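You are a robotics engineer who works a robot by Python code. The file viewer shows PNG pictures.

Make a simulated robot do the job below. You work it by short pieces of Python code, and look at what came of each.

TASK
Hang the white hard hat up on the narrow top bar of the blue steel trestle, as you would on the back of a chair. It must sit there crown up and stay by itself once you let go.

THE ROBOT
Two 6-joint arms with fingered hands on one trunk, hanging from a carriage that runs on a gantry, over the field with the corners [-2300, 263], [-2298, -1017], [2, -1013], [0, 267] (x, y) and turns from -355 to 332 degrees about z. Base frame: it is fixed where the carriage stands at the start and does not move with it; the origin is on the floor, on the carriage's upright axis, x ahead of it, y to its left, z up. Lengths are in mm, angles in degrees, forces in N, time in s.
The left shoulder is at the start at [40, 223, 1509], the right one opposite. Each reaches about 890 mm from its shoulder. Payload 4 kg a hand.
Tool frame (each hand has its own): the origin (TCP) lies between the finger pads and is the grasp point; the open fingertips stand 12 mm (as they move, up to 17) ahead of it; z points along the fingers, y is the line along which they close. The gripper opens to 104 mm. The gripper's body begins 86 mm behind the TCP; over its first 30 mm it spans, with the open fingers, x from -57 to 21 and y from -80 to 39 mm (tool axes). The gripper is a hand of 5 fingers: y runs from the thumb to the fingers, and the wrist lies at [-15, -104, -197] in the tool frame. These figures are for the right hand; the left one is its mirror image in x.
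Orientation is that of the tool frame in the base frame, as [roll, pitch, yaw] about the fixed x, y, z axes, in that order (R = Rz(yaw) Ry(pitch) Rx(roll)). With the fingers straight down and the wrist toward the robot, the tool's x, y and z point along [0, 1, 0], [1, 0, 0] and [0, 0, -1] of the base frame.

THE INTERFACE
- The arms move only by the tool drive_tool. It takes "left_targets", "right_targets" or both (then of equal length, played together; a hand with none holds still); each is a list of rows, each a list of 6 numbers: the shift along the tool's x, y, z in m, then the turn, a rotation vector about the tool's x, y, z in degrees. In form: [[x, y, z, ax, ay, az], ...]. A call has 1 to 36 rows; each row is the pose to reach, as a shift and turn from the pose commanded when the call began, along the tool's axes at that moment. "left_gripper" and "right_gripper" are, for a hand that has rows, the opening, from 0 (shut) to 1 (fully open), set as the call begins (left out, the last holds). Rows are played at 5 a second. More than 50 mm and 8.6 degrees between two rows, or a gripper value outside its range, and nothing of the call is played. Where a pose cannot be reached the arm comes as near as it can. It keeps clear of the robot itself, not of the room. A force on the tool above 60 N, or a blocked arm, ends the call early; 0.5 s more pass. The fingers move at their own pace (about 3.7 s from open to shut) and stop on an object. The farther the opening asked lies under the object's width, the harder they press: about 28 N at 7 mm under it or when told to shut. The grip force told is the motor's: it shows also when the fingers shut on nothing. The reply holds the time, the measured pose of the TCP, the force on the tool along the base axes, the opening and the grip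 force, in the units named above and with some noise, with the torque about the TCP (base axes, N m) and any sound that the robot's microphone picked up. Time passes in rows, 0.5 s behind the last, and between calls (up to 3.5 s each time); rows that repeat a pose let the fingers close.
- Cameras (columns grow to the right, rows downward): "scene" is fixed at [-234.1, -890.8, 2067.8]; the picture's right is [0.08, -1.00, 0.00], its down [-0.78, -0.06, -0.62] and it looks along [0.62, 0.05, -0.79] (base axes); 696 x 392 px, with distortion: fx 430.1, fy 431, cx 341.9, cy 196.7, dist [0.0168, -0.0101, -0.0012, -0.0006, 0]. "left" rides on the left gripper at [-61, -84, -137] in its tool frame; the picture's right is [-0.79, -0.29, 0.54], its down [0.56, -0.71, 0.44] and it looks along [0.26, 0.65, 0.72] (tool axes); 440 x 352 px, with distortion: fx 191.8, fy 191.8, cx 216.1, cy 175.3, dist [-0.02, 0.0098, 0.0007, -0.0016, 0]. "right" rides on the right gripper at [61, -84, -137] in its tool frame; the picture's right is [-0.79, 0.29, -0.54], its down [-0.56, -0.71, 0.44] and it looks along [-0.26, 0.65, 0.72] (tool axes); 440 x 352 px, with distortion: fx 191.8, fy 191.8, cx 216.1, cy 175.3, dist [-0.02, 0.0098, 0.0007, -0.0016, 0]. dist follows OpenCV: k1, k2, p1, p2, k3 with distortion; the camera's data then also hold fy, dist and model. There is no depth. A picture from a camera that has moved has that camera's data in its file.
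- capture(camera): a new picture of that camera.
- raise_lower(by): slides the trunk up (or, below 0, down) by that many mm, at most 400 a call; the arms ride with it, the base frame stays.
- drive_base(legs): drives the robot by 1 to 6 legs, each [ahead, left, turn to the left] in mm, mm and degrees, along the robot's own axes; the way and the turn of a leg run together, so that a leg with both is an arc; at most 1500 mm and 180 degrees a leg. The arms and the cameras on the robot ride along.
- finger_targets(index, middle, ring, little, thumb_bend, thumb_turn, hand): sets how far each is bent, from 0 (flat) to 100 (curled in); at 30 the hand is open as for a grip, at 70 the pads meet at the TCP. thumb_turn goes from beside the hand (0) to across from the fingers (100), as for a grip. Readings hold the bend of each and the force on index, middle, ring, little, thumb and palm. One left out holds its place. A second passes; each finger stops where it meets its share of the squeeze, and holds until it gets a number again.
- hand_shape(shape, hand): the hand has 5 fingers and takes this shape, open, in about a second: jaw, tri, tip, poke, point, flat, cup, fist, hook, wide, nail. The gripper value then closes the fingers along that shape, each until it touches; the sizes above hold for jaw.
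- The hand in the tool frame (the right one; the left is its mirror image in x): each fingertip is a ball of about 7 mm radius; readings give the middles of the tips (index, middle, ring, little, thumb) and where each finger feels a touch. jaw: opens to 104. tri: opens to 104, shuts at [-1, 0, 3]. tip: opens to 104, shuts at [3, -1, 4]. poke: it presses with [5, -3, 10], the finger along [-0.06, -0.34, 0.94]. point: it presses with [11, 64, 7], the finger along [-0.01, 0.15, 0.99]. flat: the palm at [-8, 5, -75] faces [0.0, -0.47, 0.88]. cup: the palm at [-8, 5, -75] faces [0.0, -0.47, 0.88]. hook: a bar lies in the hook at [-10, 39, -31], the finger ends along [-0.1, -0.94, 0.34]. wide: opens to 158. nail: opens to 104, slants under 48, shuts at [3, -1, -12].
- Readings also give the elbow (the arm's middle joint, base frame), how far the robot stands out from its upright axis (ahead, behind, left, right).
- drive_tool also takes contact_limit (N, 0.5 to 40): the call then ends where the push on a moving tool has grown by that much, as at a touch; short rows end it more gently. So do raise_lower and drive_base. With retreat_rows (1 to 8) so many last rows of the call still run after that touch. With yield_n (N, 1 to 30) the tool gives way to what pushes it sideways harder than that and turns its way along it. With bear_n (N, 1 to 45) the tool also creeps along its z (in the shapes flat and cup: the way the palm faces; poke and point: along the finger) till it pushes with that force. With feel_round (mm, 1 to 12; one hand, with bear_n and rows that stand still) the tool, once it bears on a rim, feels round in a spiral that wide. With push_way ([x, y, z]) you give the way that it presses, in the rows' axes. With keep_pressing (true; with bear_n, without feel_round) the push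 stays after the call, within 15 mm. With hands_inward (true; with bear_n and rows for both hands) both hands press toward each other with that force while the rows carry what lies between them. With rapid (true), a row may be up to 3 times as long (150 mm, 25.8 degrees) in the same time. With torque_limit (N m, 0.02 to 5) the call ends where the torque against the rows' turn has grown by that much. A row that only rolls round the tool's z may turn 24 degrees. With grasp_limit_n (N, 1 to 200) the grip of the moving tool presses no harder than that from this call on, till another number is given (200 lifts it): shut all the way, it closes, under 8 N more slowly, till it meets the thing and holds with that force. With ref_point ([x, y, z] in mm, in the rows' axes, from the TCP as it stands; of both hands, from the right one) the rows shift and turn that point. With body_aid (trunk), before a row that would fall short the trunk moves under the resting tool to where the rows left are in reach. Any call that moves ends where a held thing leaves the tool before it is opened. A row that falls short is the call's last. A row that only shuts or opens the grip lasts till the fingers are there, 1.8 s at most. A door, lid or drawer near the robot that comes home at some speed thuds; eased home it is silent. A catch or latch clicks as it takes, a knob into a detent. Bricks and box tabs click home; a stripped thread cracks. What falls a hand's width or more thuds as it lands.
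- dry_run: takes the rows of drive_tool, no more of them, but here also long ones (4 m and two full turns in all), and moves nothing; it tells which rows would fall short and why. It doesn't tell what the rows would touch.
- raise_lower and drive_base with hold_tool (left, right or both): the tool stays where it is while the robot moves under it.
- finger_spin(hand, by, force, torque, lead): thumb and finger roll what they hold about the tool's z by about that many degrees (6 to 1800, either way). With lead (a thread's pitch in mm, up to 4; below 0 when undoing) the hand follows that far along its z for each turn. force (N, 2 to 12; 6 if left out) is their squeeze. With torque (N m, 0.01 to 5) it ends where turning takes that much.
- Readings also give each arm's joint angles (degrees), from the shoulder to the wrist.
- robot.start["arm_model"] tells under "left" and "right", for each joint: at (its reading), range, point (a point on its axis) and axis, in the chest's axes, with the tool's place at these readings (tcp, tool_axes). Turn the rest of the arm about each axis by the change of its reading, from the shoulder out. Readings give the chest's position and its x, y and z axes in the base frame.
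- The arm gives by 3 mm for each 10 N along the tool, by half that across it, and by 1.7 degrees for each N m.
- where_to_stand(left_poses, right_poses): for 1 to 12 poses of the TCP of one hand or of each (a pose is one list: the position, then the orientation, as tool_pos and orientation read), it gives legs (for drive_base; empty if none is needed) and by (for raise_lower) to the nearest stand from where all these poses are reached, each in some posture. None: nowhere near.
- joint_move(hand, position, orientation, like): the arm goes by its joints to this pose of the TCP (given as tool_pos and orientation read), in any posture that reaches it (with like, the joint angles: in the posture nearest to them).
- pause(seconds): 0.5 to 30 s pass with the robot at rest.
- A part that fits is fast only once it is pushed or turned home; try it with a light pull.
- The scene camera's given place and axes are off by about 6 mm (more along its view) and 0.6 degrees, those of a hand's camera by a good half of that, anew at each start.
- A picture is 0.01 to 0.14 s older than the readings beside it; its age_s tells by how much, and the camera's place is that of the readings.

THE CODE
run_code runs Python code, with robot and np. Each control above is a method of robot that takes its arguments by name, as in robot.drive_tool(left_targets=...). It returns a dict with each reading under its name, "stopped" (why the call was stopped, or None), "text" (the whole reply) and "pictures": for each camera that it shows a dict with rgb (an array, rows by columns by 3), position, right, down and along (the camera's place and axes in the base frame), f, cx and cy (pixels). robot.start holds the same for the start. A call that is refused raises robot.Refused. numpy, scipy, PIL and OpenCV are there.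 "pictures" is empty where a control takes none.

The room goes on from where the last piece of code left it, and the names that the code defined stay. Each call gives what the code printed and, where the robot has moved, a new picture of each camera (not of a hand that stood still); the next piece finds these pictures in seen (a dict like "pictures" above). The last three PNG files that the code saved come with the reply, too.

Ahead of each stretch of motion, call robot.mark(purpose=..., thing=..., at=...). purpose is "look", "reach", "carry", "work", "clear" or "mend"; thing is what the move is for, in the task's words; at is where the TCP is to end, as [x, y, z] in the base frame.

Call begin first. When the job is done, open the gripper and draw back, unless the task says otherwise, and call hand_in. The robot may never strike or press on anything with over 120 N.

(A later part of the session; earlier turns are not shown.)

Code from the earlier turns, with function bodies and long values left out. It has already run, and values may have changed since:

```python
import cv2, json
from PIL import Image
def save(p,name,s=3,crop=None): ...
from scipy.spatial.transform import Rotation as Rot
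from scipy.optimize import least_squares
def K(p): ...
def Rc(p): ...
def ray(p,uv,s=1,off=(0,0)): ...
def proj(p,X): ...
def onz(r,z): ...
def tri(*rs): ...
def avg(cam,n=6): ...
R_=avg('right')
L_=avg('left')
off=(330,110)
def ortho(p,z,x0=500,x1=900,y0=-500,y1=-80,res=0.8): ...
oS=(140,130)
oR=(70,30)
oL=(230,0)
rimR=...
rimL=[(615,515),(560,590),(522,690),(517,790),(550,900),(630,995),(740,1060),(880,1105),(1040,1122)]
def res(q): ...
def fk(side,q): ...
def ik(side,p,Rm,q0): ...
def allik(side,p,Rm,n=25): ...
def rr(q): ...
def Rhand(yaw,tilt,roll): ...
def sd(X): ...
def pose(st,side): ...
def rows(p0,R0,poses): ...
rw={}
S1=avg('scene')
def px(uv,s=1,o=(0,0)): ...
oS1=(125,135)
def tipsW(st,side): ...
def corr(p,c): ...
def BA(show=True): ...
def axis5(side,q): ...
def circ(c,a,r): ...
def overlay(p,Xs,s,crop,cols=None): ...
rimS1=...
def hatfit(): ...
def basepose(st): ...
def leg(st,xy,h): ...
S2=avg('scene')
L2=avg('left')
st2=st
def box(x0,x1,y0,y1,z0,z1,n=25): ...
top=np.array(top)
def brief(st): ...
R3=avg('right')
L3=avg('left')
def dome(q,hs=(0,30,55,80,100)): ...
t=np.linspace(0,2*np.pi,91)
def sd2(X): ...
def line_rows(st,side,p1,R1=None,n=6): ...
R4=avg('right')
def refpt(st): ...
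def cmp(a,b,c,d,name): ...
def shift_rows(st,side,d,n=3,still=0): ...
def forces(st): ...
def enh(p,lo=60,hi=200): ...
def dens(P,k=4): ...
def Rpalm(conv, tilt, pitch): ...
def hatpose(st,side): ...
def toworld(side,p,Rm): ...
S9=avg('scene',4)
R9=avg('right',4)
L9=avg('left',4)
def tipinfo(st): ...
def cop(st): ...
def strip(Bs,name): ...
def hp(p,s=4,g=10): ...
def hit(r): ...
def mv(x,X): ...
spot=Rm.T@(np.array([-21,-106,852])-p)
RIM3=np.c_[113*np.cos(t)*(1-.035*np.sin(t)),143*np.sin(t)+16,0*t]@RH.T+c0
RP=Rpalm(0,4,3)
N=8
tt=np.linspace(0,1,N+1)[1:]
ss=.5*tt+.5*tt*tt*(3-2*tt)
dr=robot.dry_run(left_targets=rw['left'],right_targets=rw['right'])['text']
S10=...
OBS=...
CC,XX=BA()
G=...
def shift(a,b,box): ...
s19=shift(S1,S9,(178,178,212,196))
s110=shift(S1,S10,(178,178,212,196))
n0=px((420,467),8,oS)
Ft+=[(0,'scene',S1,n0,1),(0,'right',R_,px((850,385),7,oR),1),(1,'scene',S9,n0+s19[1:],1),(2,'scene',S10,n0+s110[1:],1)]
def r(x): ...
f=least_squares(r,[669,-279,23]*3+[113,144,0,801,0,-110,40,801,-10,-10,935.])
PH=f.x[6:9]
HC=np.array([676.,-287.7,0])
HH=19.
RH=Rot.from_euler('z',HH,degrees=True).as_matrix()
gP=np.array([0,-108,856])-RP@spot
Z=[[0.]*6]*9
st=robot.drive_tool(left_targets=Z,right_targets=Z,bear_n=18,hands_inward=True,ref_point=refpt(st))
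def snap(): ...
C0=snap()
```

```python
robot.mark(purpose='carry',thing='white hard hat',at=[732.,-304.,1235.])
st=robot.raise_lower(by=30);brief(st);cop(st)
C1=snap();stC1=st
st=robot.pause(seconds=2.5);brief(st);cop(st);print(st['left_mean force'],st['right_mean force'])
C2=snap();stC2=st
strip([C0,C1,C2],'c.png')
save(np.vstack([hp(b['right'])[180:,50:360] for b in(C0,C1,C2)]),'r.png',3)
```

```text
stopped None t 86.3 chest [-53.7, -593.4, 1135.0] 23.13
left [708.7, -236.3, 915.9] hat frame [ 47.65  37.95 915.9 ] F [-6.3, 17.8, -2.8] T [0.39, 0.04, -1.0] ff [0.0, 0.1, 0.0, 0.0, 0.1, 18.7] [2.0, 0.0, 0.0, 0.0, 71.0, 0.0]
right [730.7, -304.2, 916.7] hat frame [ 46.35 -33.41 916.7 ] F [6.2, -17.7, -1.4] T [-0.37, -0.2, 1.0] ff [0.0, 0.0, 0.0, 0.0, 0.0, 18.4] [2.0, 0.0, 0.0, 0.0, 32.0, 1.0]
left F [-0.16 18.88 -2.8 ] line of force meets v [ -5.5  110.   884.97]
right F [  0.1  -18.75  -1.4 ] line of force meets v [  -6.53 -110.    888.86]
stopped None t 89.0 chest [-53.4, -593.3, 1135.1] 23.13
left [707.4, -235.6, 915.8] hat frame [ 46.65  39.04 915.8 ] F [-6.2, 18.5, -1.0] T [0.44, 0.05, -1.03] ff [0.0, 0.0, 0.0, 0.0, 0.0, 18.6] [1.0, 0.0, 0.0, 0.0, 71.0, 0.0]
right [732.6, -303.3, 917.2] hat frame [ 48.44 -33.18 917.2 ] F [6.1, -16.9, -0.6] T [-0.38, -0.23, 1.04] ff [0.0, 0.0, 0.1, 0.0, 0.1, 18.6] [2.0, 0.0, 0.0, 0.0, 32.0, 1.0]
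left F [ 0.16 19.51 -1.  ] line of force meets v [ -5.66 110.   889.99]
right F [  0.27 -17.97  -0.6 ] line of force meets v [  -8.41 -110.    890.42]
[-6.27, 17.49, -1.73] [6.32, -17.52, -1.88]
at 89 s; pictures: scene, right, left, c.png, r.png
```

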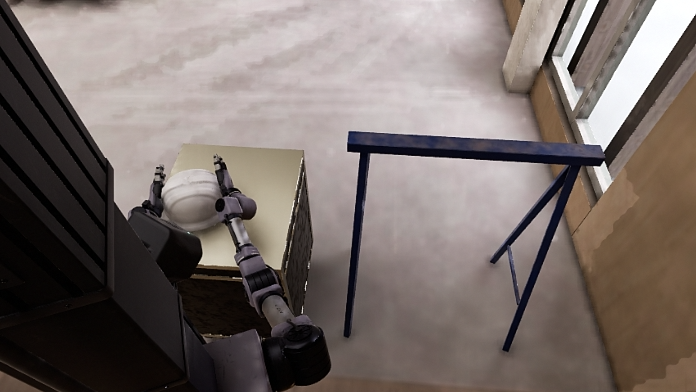

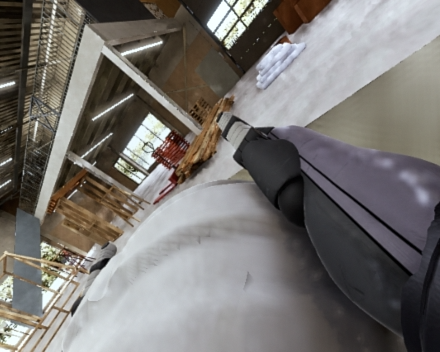

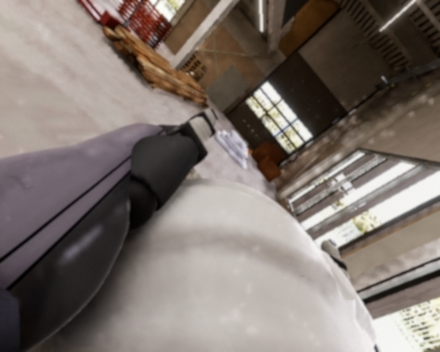

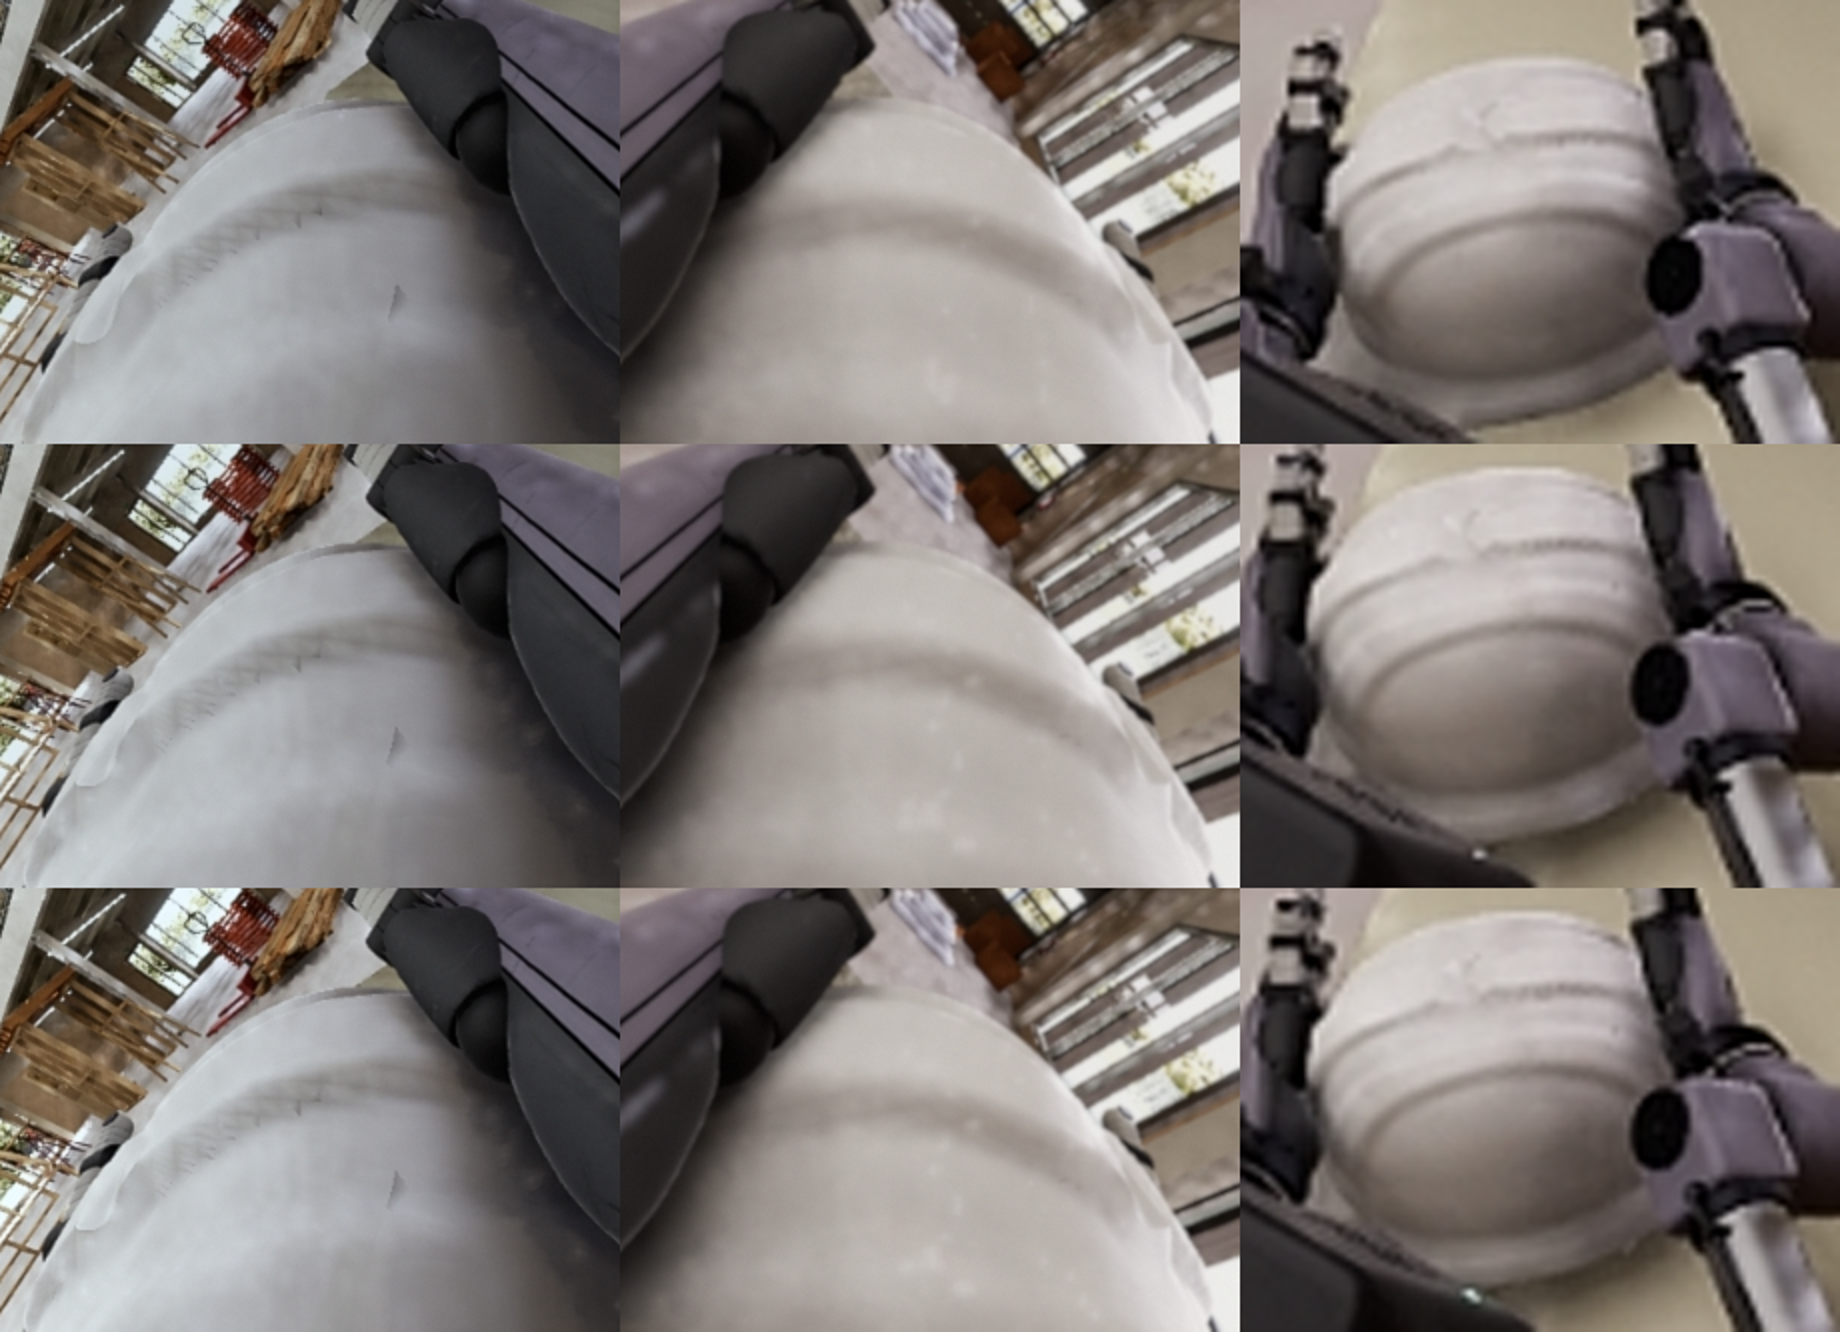

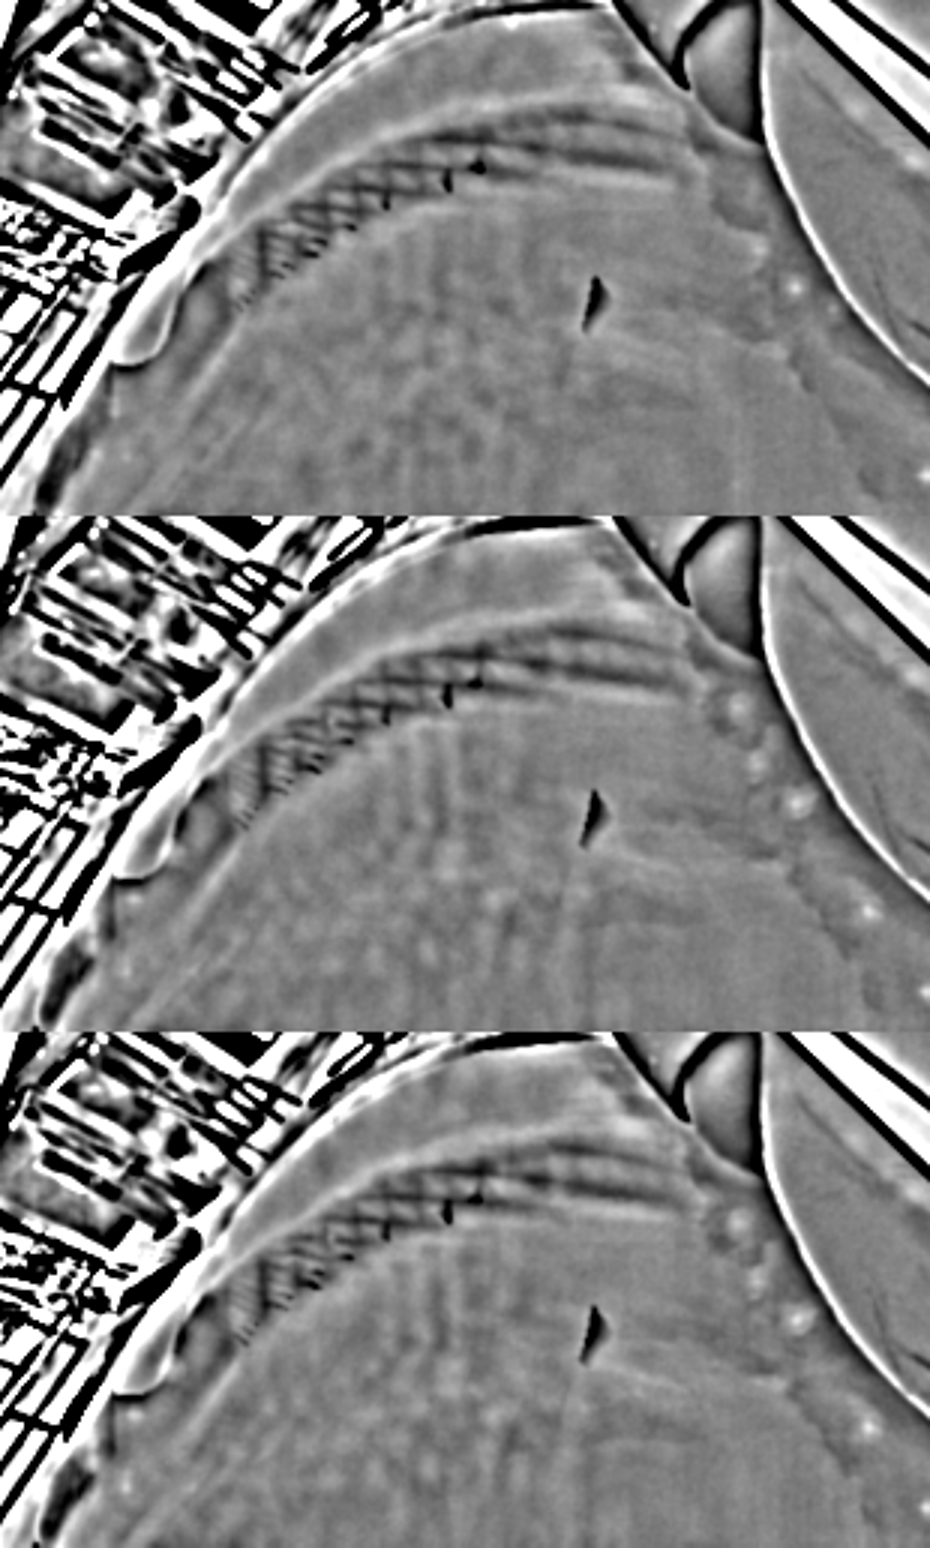

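```python
Sc=corr(S2,CC['scene'])
e1=onz(ray(Sc,top),1098.5);print('far edge',e1[::8,:2].T, 'near top corner',onz(ray(Sc,(71,131),4,off),1098.5),onz(ray(Sc,(400,146.3)),1098.5))
def heading(st):
    d=pose(st,'left')[0]-pose(st,'right')[0];return basepose(st)[1]-(23.13-HH)
def hatc(st):
    m=(pose(st,'left')[0]+pose(st,'right')[0])/2
    return m+Rot.from_euler('z',heading(st),degrees=True).apply([-48,2,802.5-886.5])
def slip(p):
    a=hp(C2['right']).astype(np.float32);b=hp(p).astype(np.float32);out=[]
    for x0,y0,x1,y1 in[(238,266,260,296),(150,228,215,262)]:
        m=cv2.matchTemplate(b[y0-25:y1+25,x0-25:x1+25],a[y0:y1,x0:x1],cv2.TM_CCOEFF_NORMED);_,c,_,l=cv2.minMaxLoc(m);out.append((round(c,2),l[0]-25,l[1]-25))
    return out
BARX=787.
robot.mark(purpose='carry',thing='white hard hat',at=[832.,-1067.,1183.])
st=robot.raise_lower(by=312);brief(st);print(hatc(st))
C3=snap();stC3=st;sl=slip(C3['right']);print(sl)
if st['stopped'] is None and max(abs(sl[0][1]),abs(sl[0][2]))<=2 and st['right_finger forces'][5]>15:
    b,h=basepose(st);rel=Rot.from_euler('z',-h,degrees=True).apply(hatc(st)-[*b,0]);h1=-1.
    o=Rot.from_euler('z',h1,degrees=True).apply(rel);tgt=[BARX-o[0],-1008];lg=leg(st,tgt,h1);print(rel,tgt,lg)
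    st=robot.drive_base(legs=[lg]);brief(st);print('hat',hatc(st),heading(st));C4=snap();stC4=st;print(slip(C4['right']))
```

```text
far edge [[  814.28   812.58   814.03   813.48   811.94   812.3 ]
 [ -907.66  -985.98 -1063.76 -1140.97 -1217.51 -1293.63]] near top corner [ 760.13 -824.28 1098.5 ] [ 755.43 -992.49 1098.5 ]
stopped None t 93.3 chest [-53.0, -592.6, 1448.2] 23.13
left [708.4, -236.2, 1227.1] hat frame [  47.4    38.15 1227.1 ] F [-6.5, 17.2, -2.1] T [0.4, 0.05, -1.02] ff [0.0, 0.0, 0.0, 0.0, 0.0, 18.6] [2.0, 0.0, 0.0, 0.0, 71.0, 0.0]
right [732.2, -303.9, 1227.5] hat frame [  47.86  -33.61 1227.5 ] F [6.9, -17.9, -1.9] T [-0.36, -0.23, 0.98] ff [0.0, 0.1, 0.0, 0.0, 0.0, 18.5] [2.0, 0.0, 0.0, 0.0, 32.0, 1.0]
[ 674.26 -283.79 1143.3 ]
[(0.97, 0, 0), (0.84, 0, 0)]
[ 790.11   -1.68 1143.3 ] [np.float64(-2.961716228954515), -1008] [-30.84166027554428, -420.3810621132378, -24.129374573328608]
stopped stopped in leg 1: the robot was blocked (left hand on something outside, ahead, 1.20 m up); the commanded pose is now the measured one t 110.3 chest [-4.7, -990.6, 1448.2] 0.14
left [835.7, -961.4, 1228.8] hat frame [ -68.34 -688.99 1228.8 ] F [0.4, 17.7, -2.2] T [0.39, -0.17, -1.0] ff [0.0, 0.0, 0.1, 0.1, 0.1, 18.2] [2.0, 0.0, 0.0, 0.0, 71.0, 0.0]
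right [832.3, -1031.9, 1229.9] hat frame [ -94.5  -754.54 1229.9 ] F [-0.6, -18.2, -2.3] T [-0.44, -0.04, 1.03] ff [0.1, 0.1, 0.1, 0.1, 0.0, 18.2] [2.0, 0.0, 0.0, 0.0, 32.0, 1.0]
hat [ 786.26 -991.32 1145.35] -3.9867608496316924
[(0.9, 0, 0), (0.75, 0, 0)]
at 110 s; pictures: scene, right, left
```

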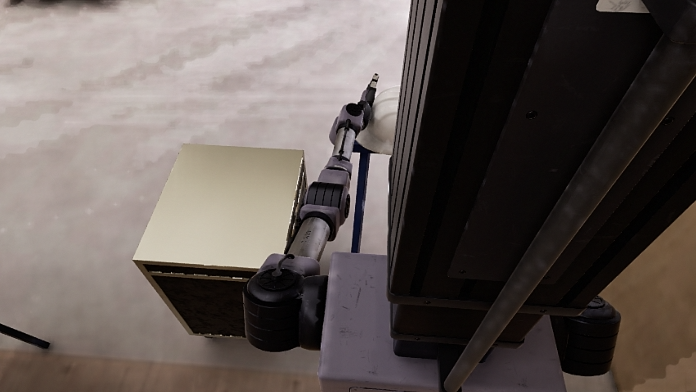

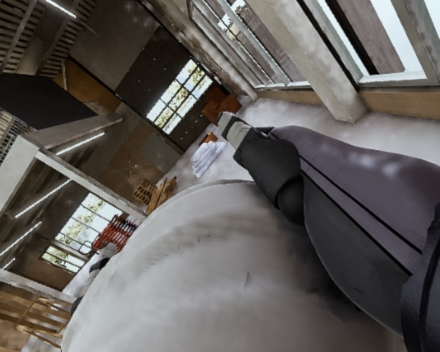

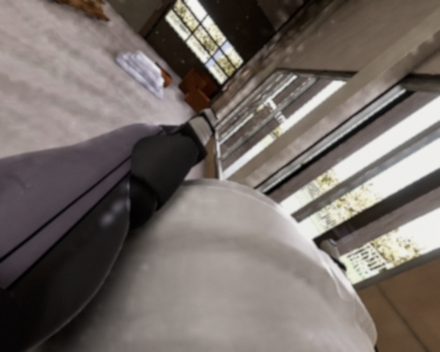

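```python
print(st['text'])
def rimat(c,h): return Rot.from_euler('z',h,degrees=True).apply(np.c_[114*np.cos(t)*(1-.04*np.sin(t))-2,142.7*np.sin(t)+17,1+3*np.cos(t)**2])+c
a=overlay(corr(C4['scene'],CC['scene']),[rimat(hatc(st),heading(st)),box(758,813,-824,-1615,1058,1098.5)],10,(315,65,405,175))
b=overlay(corr(C3['scene'],CC['scene']),[rimat(hatc(stC3),heading(stC3))],10,(100,65,210,175))
Image.fromarray(np.hstack([a,b])).save('s.png')
d=np.array([-0.5,-26,-35.]);tt=np.linspace(0,1,8)[1:];ss=.4*tt+.6*tt*tt*(3-2*tt)
for side in('left','right'):
    p0,R0=pose(st,side);rw[side]=rows(p0,R0,[(p0+d*s,R0) for s in ss])
print(robot.dry_run(left_targets=rw['left'],right_targets=rw['right'])['text'])
```

```text
clock: 110.3
left_tool_pos: [835.7, -961.4, 1228.8]
left_orientation: [-175.3, 84.2, 117.7]
left_force: [0.4, 17.7, -2.2]
left_ft_torque: [0.39, -0.17, -1.0]
left_finger_gap: 0.2
left_finger_force: 0.0
left_shape: flat
left_bend: [2.0, 0.0, 0.0, 0.0, 71.0, 0.0]
left_finger forces: [0.0, 0.0, 0.1, 0.1, 0.1, 18.2]
left_fingertips: [[-15.0, 93.3, -19.5], [9.3, 105.7, -19.2], [35.0, 98.1, -22.3], [58.6, 74.4, -36.2], [-39.8, 55.3, -47.0]]
left_joint angles: [60.9, -6.5, 0.0, 31.8, 69.5, -25.6, 13.8]
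left_elbow: [347.1, -809.3, 1307.8]
right_tool_pos: [832.3, -1031.9, 1229.9]
right_orientation: [-176.5, -83.8, 55.5]
right_force: [-0.6, -18.2, -2.3]
right_ft_torque: [-0.44, -0.04, 1.03]
right_finger_gap: 0.0
right_finger_force: 0.1
right_shape: flat
right_bend: [2.0, 0.0, 0.0, 0.0, 32.0, 1.0]
right_finger forces: [0.1, 0.1, 0.1, 0.1, 0.0, 18.2]
right_fingertips: [[14.5, 93.7, -19.7], [-10.1, 105.7, -20.4], [-35.2, 98.0, -24.2], [-58.7, 75.6, -36.7], [41.0, 57.1, -47.8]]
right_joint angles: [51.8, -10.7, 0.0, 46.7, 39.5, -20.0, 40.8]
right_elbow: [318.6, -1148.0, 1262.2]
trunk travel left (down, up): [-621.0, 179.0]
robot x, y, heading: [-5.8, -990.1, 0.0]
stands out: [939.0, 94.0, 284.0, 288.0]
chest position: [-4.7, -990.6, 1448.2]
chest axes: [[1.0, 0.0025, -0.0003], [-0.0025, 1.0, 0.0], [0.0003, 0.0, 1.0]]
stops so far: 1
stopped in leg 1: the robot was blocked (left hand on something outside, ahead, 1.20 m up); the commanded pose is now the measured one
left hand would fall short: row 3, 4, 5, 6, 7 (row 3: the arm is stretched; short by 6.0 mm and 0.0 degrees; the last pose is in reach with the trunk moved by -50.0 mm; with body_aid the robot looks for a place from which the rows are in reach)
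left fingertips at the last pose, as now bent (base frame): [[915.0, -942.0, 1210.0], [926.0, -936.0, 1185.0], [915.0, -934.0, 1160.0], [889.0, -930.0, 1138.0], [872.0, -935.0, 1238.0]]
right fingertips at the last pose, as now bent (base frame): [[902.0, -1114.0, 1209.0], [912.0, -1123.0, 1184.0], [901.0, -1124.0, 1160.0], [874.0, -1125.0, 1137.0], [859.0, -1116.0, 1238.0]]
at 110 s; pictures: scene, s.png
```

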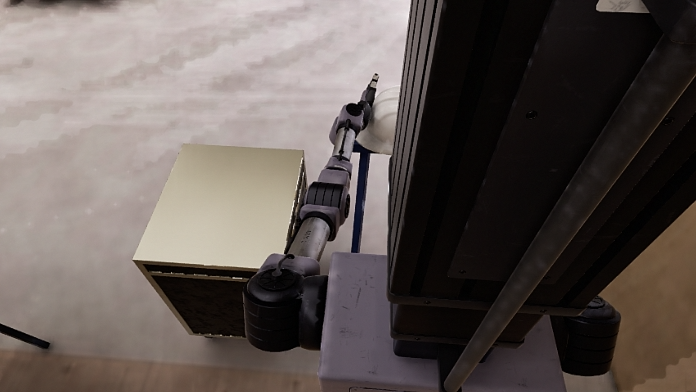

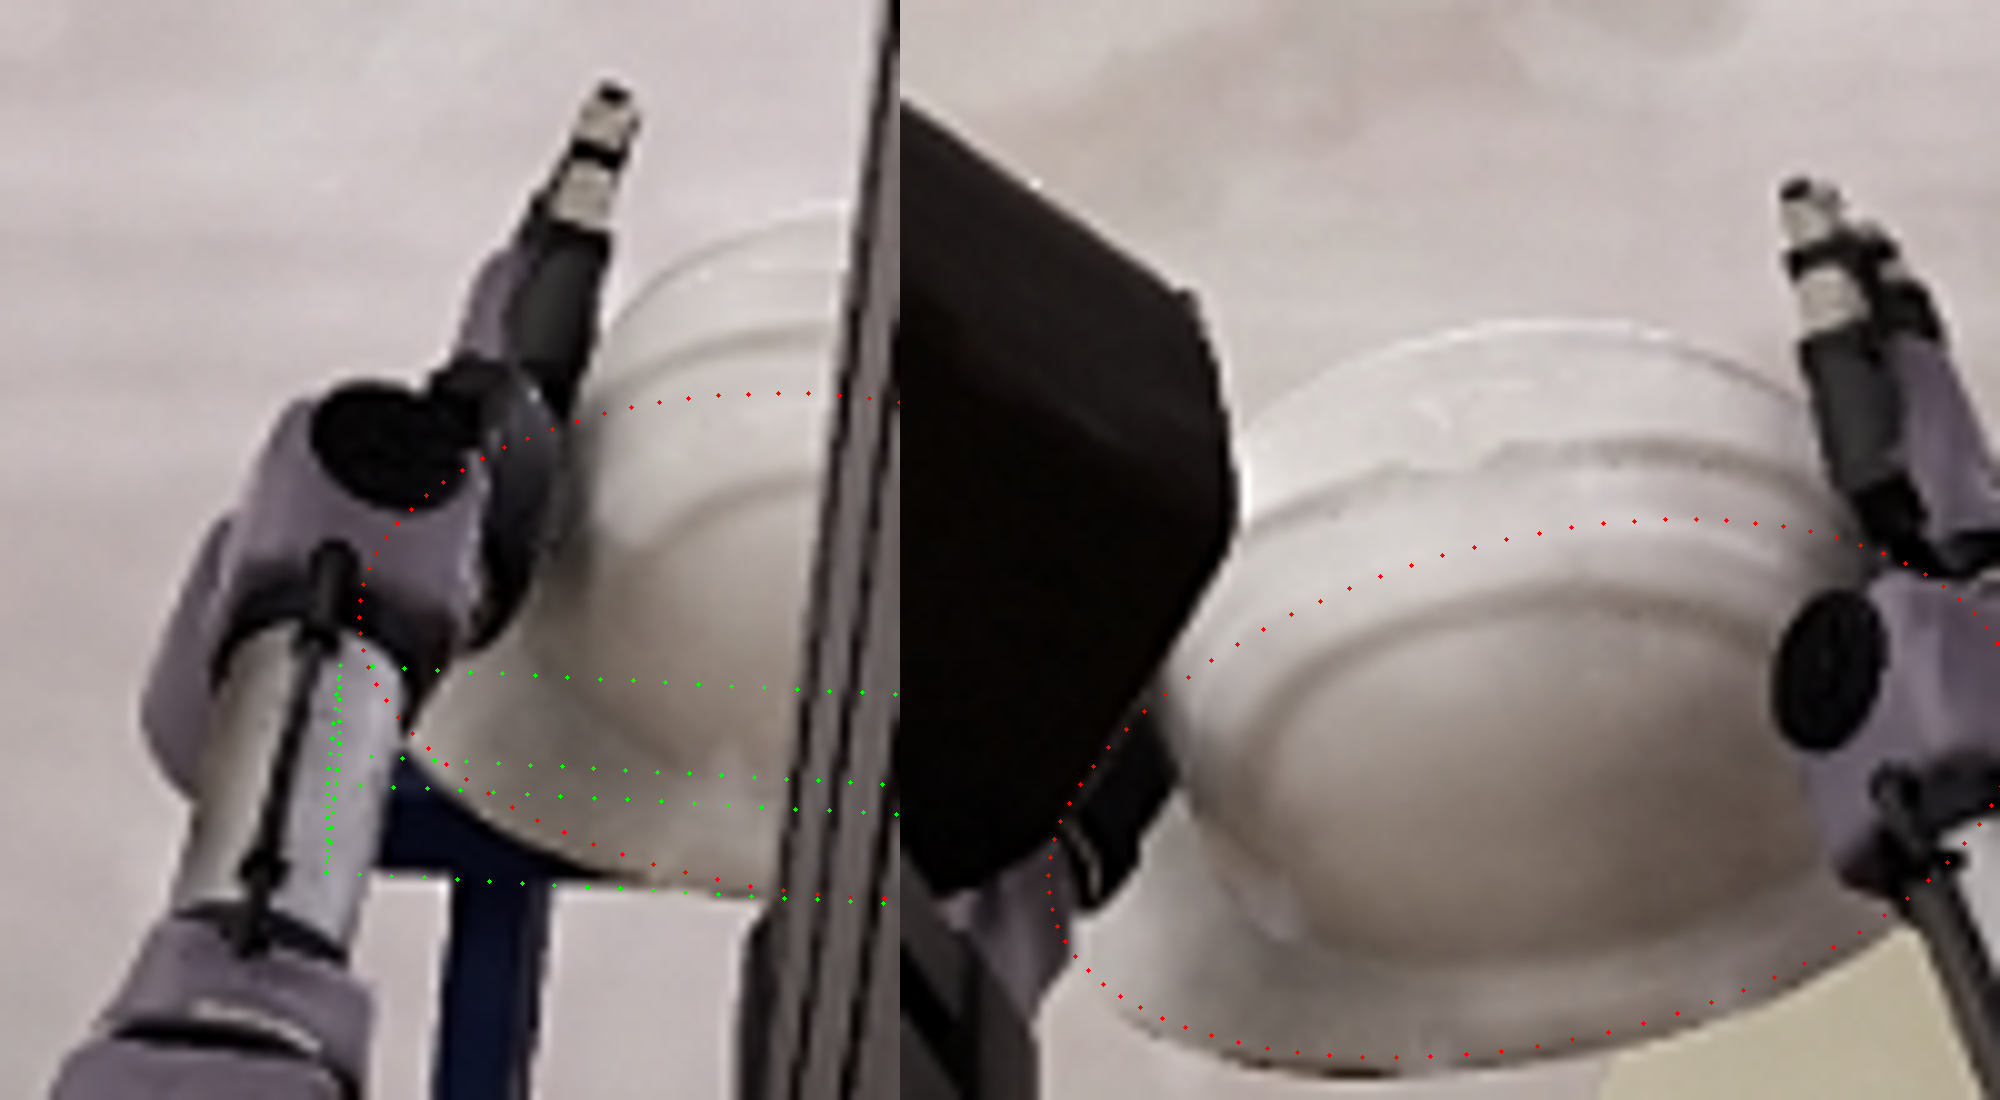

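```python
robot.mark(purpose='carry',thing='white hard hat',at=[835.,-1062.,1183.])
st=robot.raise_lower(by=-27);brief(st)
if st['stopped'] is None and st['left_force'][2]+st['right_force'][2]<-1.5:
    st=robot.drive_base(legs=[leg(st,[-1.5,-1006],-1.0)]);brief(st)
print('hat',hatc(st),heading(st));C5=snap();stC5=st;print(slip(C5['right']))
Image.fromarray(overlay(corr(C5['scene'],CC['scene']),[rimat(hatc(st),heading(st)),box(758,813,-824,-1615,1058,1098.5),tipsW(st,'left')],10,(315,65,425,175))).save('s.png')
```

```text
stopped None t 111.3 chest [-4.2, -990.8, 1421.6] 0.14
left [836.2, -960.8, 1201.9] hat frame [ -67.67 -688.58 1201.9 ] F [0.5, 19.2, -1.2] T [0.39, -0.15, -1.03] ff [0.0, 0.0, 0.1, 0.0, 0.0, 18.6] [1.0, 0.0, 0.0, 0.0, 71.0, 0.0]
right [831.9, -1032.1, 1201.8] hat frame [ -94.95 -754.6  1201.8 ] F [-1.9, -17.1, -1.2] T [-0.42, -0.07, 1.02] ff [0.1, 0.0, 0.0, 0.0, 0.0, 18.5] [2.0, 0.0, 0.0, 0.0, 32.0, 1.0]
stopped stopped in leg 1: the robot was blocked (left hand on something outside, ahead, 1.17 m up); the commanded pose is now the measured one t 114.2 chest [-4.0, -991.3, 1421.5] 0.07
left [836.3, -961.8, 1200.5] hat frame [ -67.9  -689.56 1200.5 ] F [1.2, 18.9, -1.5] T [0.43, -0.12, -1.0] ff [0.1, 0.1, 0.0, 0.0, 0.0, 18.2] [1.0, 0.0, 0.0, 0.0, 71.0, 0.0]
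right [831.4, -1033.2, 1201.8] hat frame [ -95.78 -755.48 1201.8 ] F [-0.3, -18.4, -2.0] T [-0.39, -0.09, 1.0] ff [0.0, 0.0, 0.1, 0.0, 0.0, 18.0] [2.0, 0.0, 0.0, 0.0, 32.0, 1.0]
hat [ 786.11 -992.11 1117.15] -4.055515528592559
[(0.91, 0, 0), (0.71, 0, 0)]
at 114 s; pictures: scene, right, left, s.png
```

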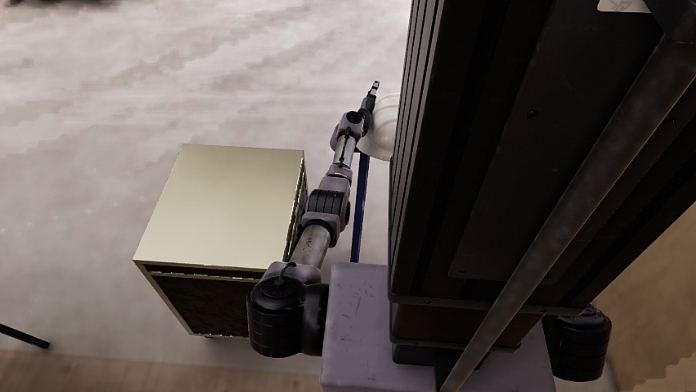

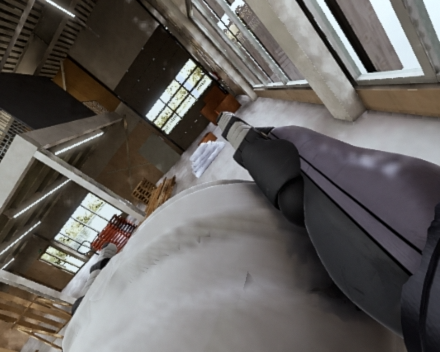

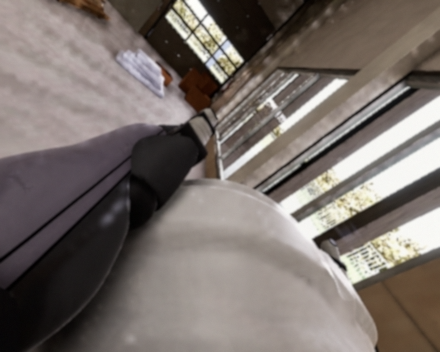

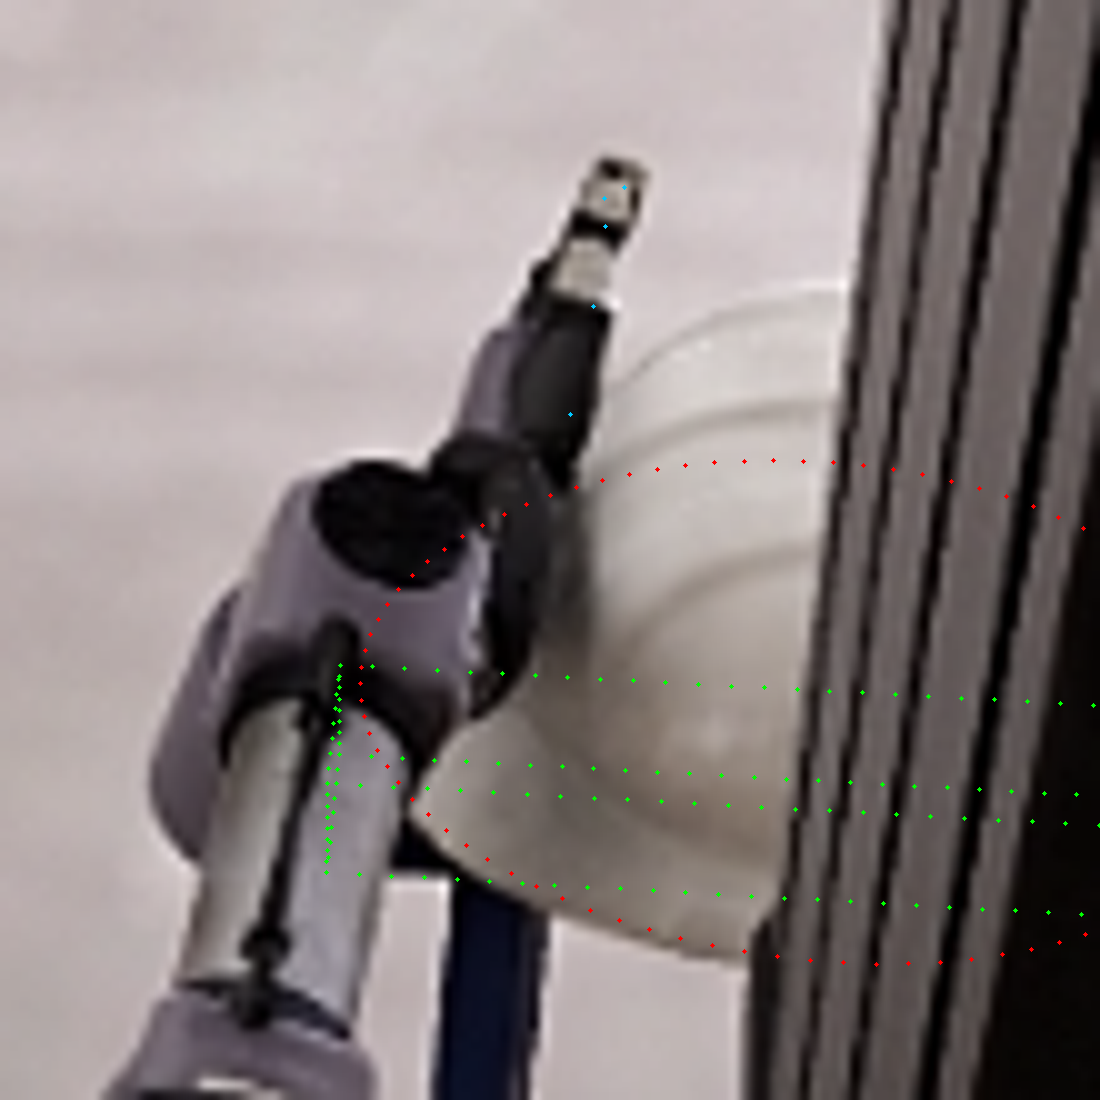

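```python
robot.mark(purpose='carry',thing='white hard hat',at=[832.,-1033.,1183.])
st=robot.raise_lower(by=-25,contact_limit=3);brief(st)
st=robot.pause(seconds=0.6);brief(st);print(st['left_mean force'],st['right_mean force'])
print('hat',hatc(st),heading(st));C6=snap();stC6=st;print(slip(C6['right']))
Image.fromarray(overlay(corr(C6['scene'],CC['scene']),[rimat(hatc(st),heading(st)),box(758,813,-824,-1615,1058,1098.5),tipsW(st,'left')],10,(315,65,425,175))).save('s.png')
```

```text
stopped the force on the tool changed by as much as was asked; the commanded pose is now the measured one t 116.0 chest [-3.9, -991.7, 1404.4] 0.08
left [837.4, -962.3, 1187.0] hat frame [ -67.02 -690.39 1187.  ] F [0.5, 2.5, 0.4] T [0.2, 0.01, -0.15] ff [0.0, 0.0, 0.1, 0.0, 0.1, 2.7] [1.0, 0.0, 0.0, 0.0, 71.0, 0.0]
right [831.4, -1033.6, 1187.0] hat frame [ -95.91 -755.86 1187.  ] F [-1.0, -2.8, 0.7] T [-0.15, 0.11, 0.14] ff [0.0, 0.1, 0.0, 0.1, 0.0, 2.5] [2.0, 0.0, 0.0, 0.0, 32.0, 1.0]
stopped None t 116.5 chest [-4.0, -991.7, 1404.3] 0.08
left [837.9, -962.1, 1186.7] hat frame [ -66.48 -690.37 1186.7 ] F [0.1, 2.4, 1.1] T [0.21, 0.07, -0.14] ff [0.0, 0.0, 0.1, 0.0, 0.1, 3.1] [1.0, 0.0, 0.0, 0.0, 71.0, 0.0]
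right [831.7, -1033.7, 1186.2] hat frame [ -95.66 -756.05 1186.2 ] F [-1.3, -3.4, 2.3] T [-0.17, 0.1, 0.15] ff [0.1, 0.1, 0.1, 0.1, 0.0, 3.0] [2.0, 0.0, 0.0, 0.0, 32.0, 1.0]
[-0.38, 2.69, 1.01] [-0.63, -2.91, 1.04]
hat [ 787.06 -992.52 1102.45] -4.049785961088162
[(0.93, 0, 3), (0.77, 0, 2)]
at 117 s; pictures: scene, right, left, s.png
```

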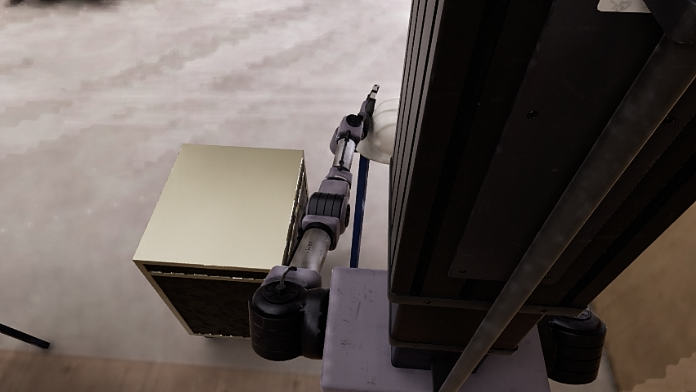

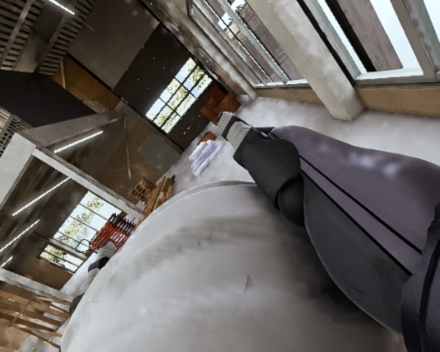

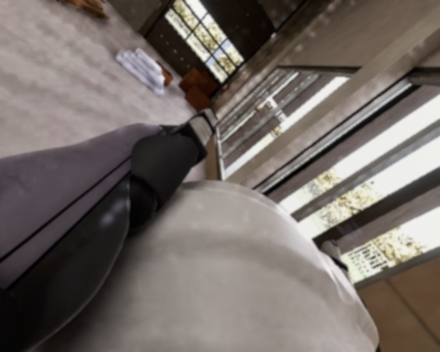

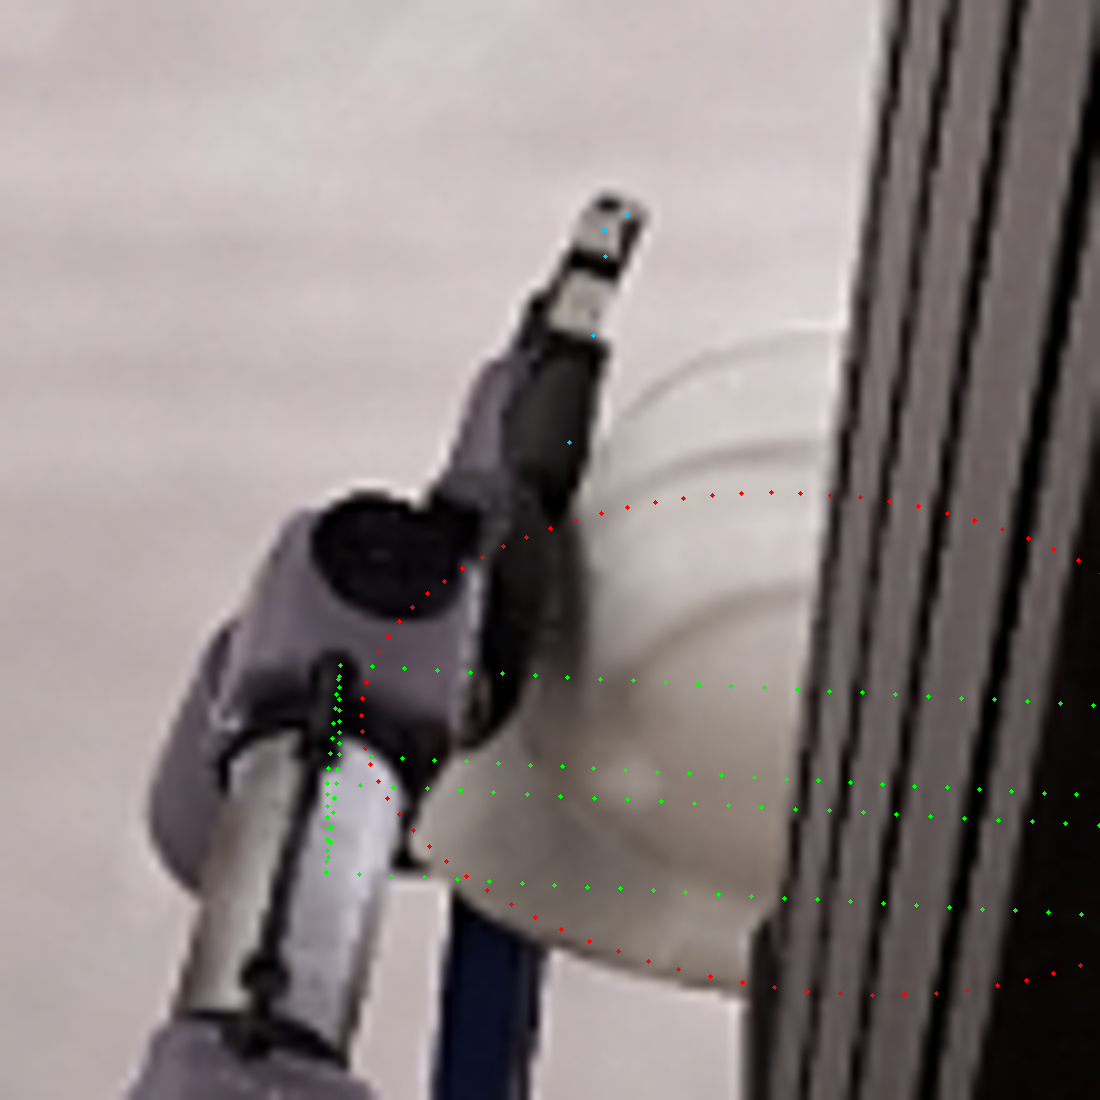

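```python
Rz=Rot.from_euler('z',heading(st),degrees=True).as_matrix()
way=[(0,1.5,0.5),(0,4,1),(0,9,2),(0,17,4),(-2,28,7),(-7,42,11),(-16,57,15),(-31,71,19),(-52,84,22),(-79,95,24),(-110,104,25),(-143,111,25),(-175,116,25),(-203,119,25),(-222,120,25),(-230,120,25)]
for side,sg in(('left',1),('right',-1)):
    p0,R0=pose(st,side);W=[(p0+Rz@[a,sg*b,c],R0) for a,b,c in way];rw[side]=rows(p0,R0,W)
dr=robot.dry_run(left_targets=rw['left'],right_targets=rw['right'])['text'];print(dr)
if dr.startswith('every row'):
    robot.mark(purpose='clear',thing='white hard hat',at=list(map(float,W[-1][0])))
    st=robot.drive_tool(left_targets=rw['left'],right_targets=rw['right']);brief(st);print([l for l in st['text'].split('\n') if 'sound' in l or 'heard' in l])
    E0=snap()
```

```text
every row is in reach
left fingertips at the last pose, as now bent (base frame): [[694.0, -773.0, 1227.0], [705.0, -767.0, 1201.0], [694.0, -765.0, 1177.0], [668.0, -759.0, 1155.0], [651.0, -765.0, 1254.0]]
right fingertips at the last pose, as now bent (base frame): [[664.0, -1200.0, 1228.0], [674.0, -1209.0, 1203.0], [663.0, -1211.0, 1178.0], [636.0, -1213.0, 1156.0], [621.0, -1203.0, 1256.0]]
stopped None t 120.2 chest [-4.0, -991.7, 1404.3] 0.07
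left [614.2, -826.0, 1210.1] hat frame [-233.69 -488.85 1210.1 ] F [0.0, 0.0, -1.3] T [0.02, -0.02, 0.02] ff [0.0, 0.0, 0.1, 0.0, 0.0, 0.0] [1.0, 0.0, 0.0, 0.0, 71.0, 0.0]
right [592.2, -1139.4, 1211.7] hat frame [-356.52 -778.02 1211.7 ] F [0.1, 0.1, 0.5] T [0.0, -0.03, 0.01] ff [0.1, 0.0, 0.0, 0.0, 0.0, 0.1] [2.0, 0.0, 0.0, 0.0, 32.0, 1.0]
[]
at 120 s; pictures: scene, right, left
```

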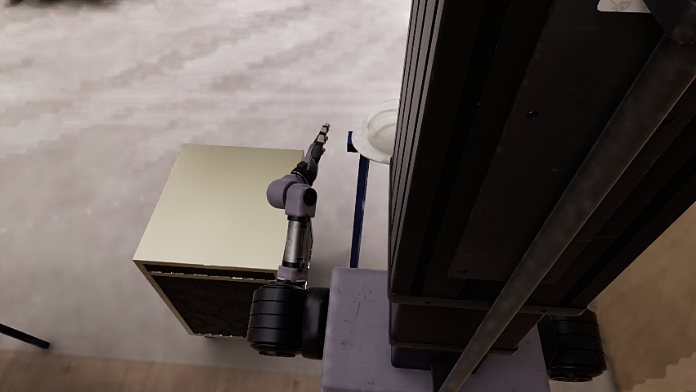

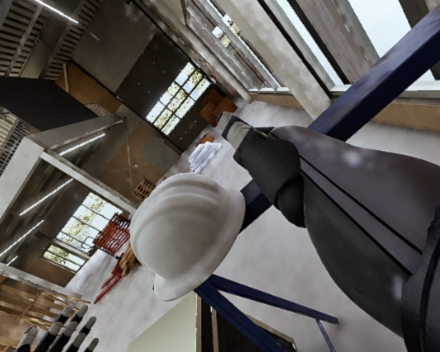

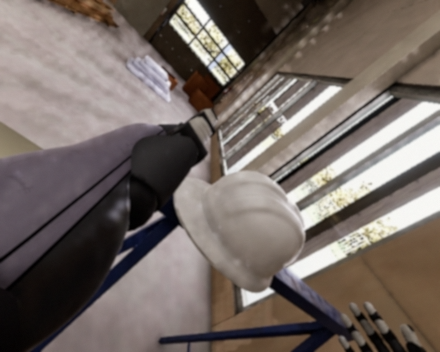

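```python
st=robot.pause(seconds=3);E1=snap()
print('hat shift',shift(E0['scene'],E1['scene'],(356,100,386,165)),shift(E0['right'],E1['right'],(135,180,240,295)))
print('trestle end shift',shift(S2,E1['scene'],(343,128,351,156)),'cabinet',shift(S1,E1['scene'],(285,143,312,165)))
ov=[rimat(hatc(stC6),heading(stC6)),box(758,813,-824,-1615,1058,1098.5)]
Image.fromarray(np.hstack([overlay(corr(E1['right'],CC['right']),ov,4,(100,140,300,340)),overlay(corr(E1['left'],CC['left']),ov,4,(140,140,340,340))])).save('r.png')
save(E1['scene'],'s.png',8,(315,75,425,185))
```

```text
hat shift [1. 0. 0.] [0.98 0.   0.  ]
trestle end shift [0.97 0.   0.  ] cabinet [ 0.36 -0.9  -0.4 ]
at 123 s; pictures: scene, r.png, s.png
```

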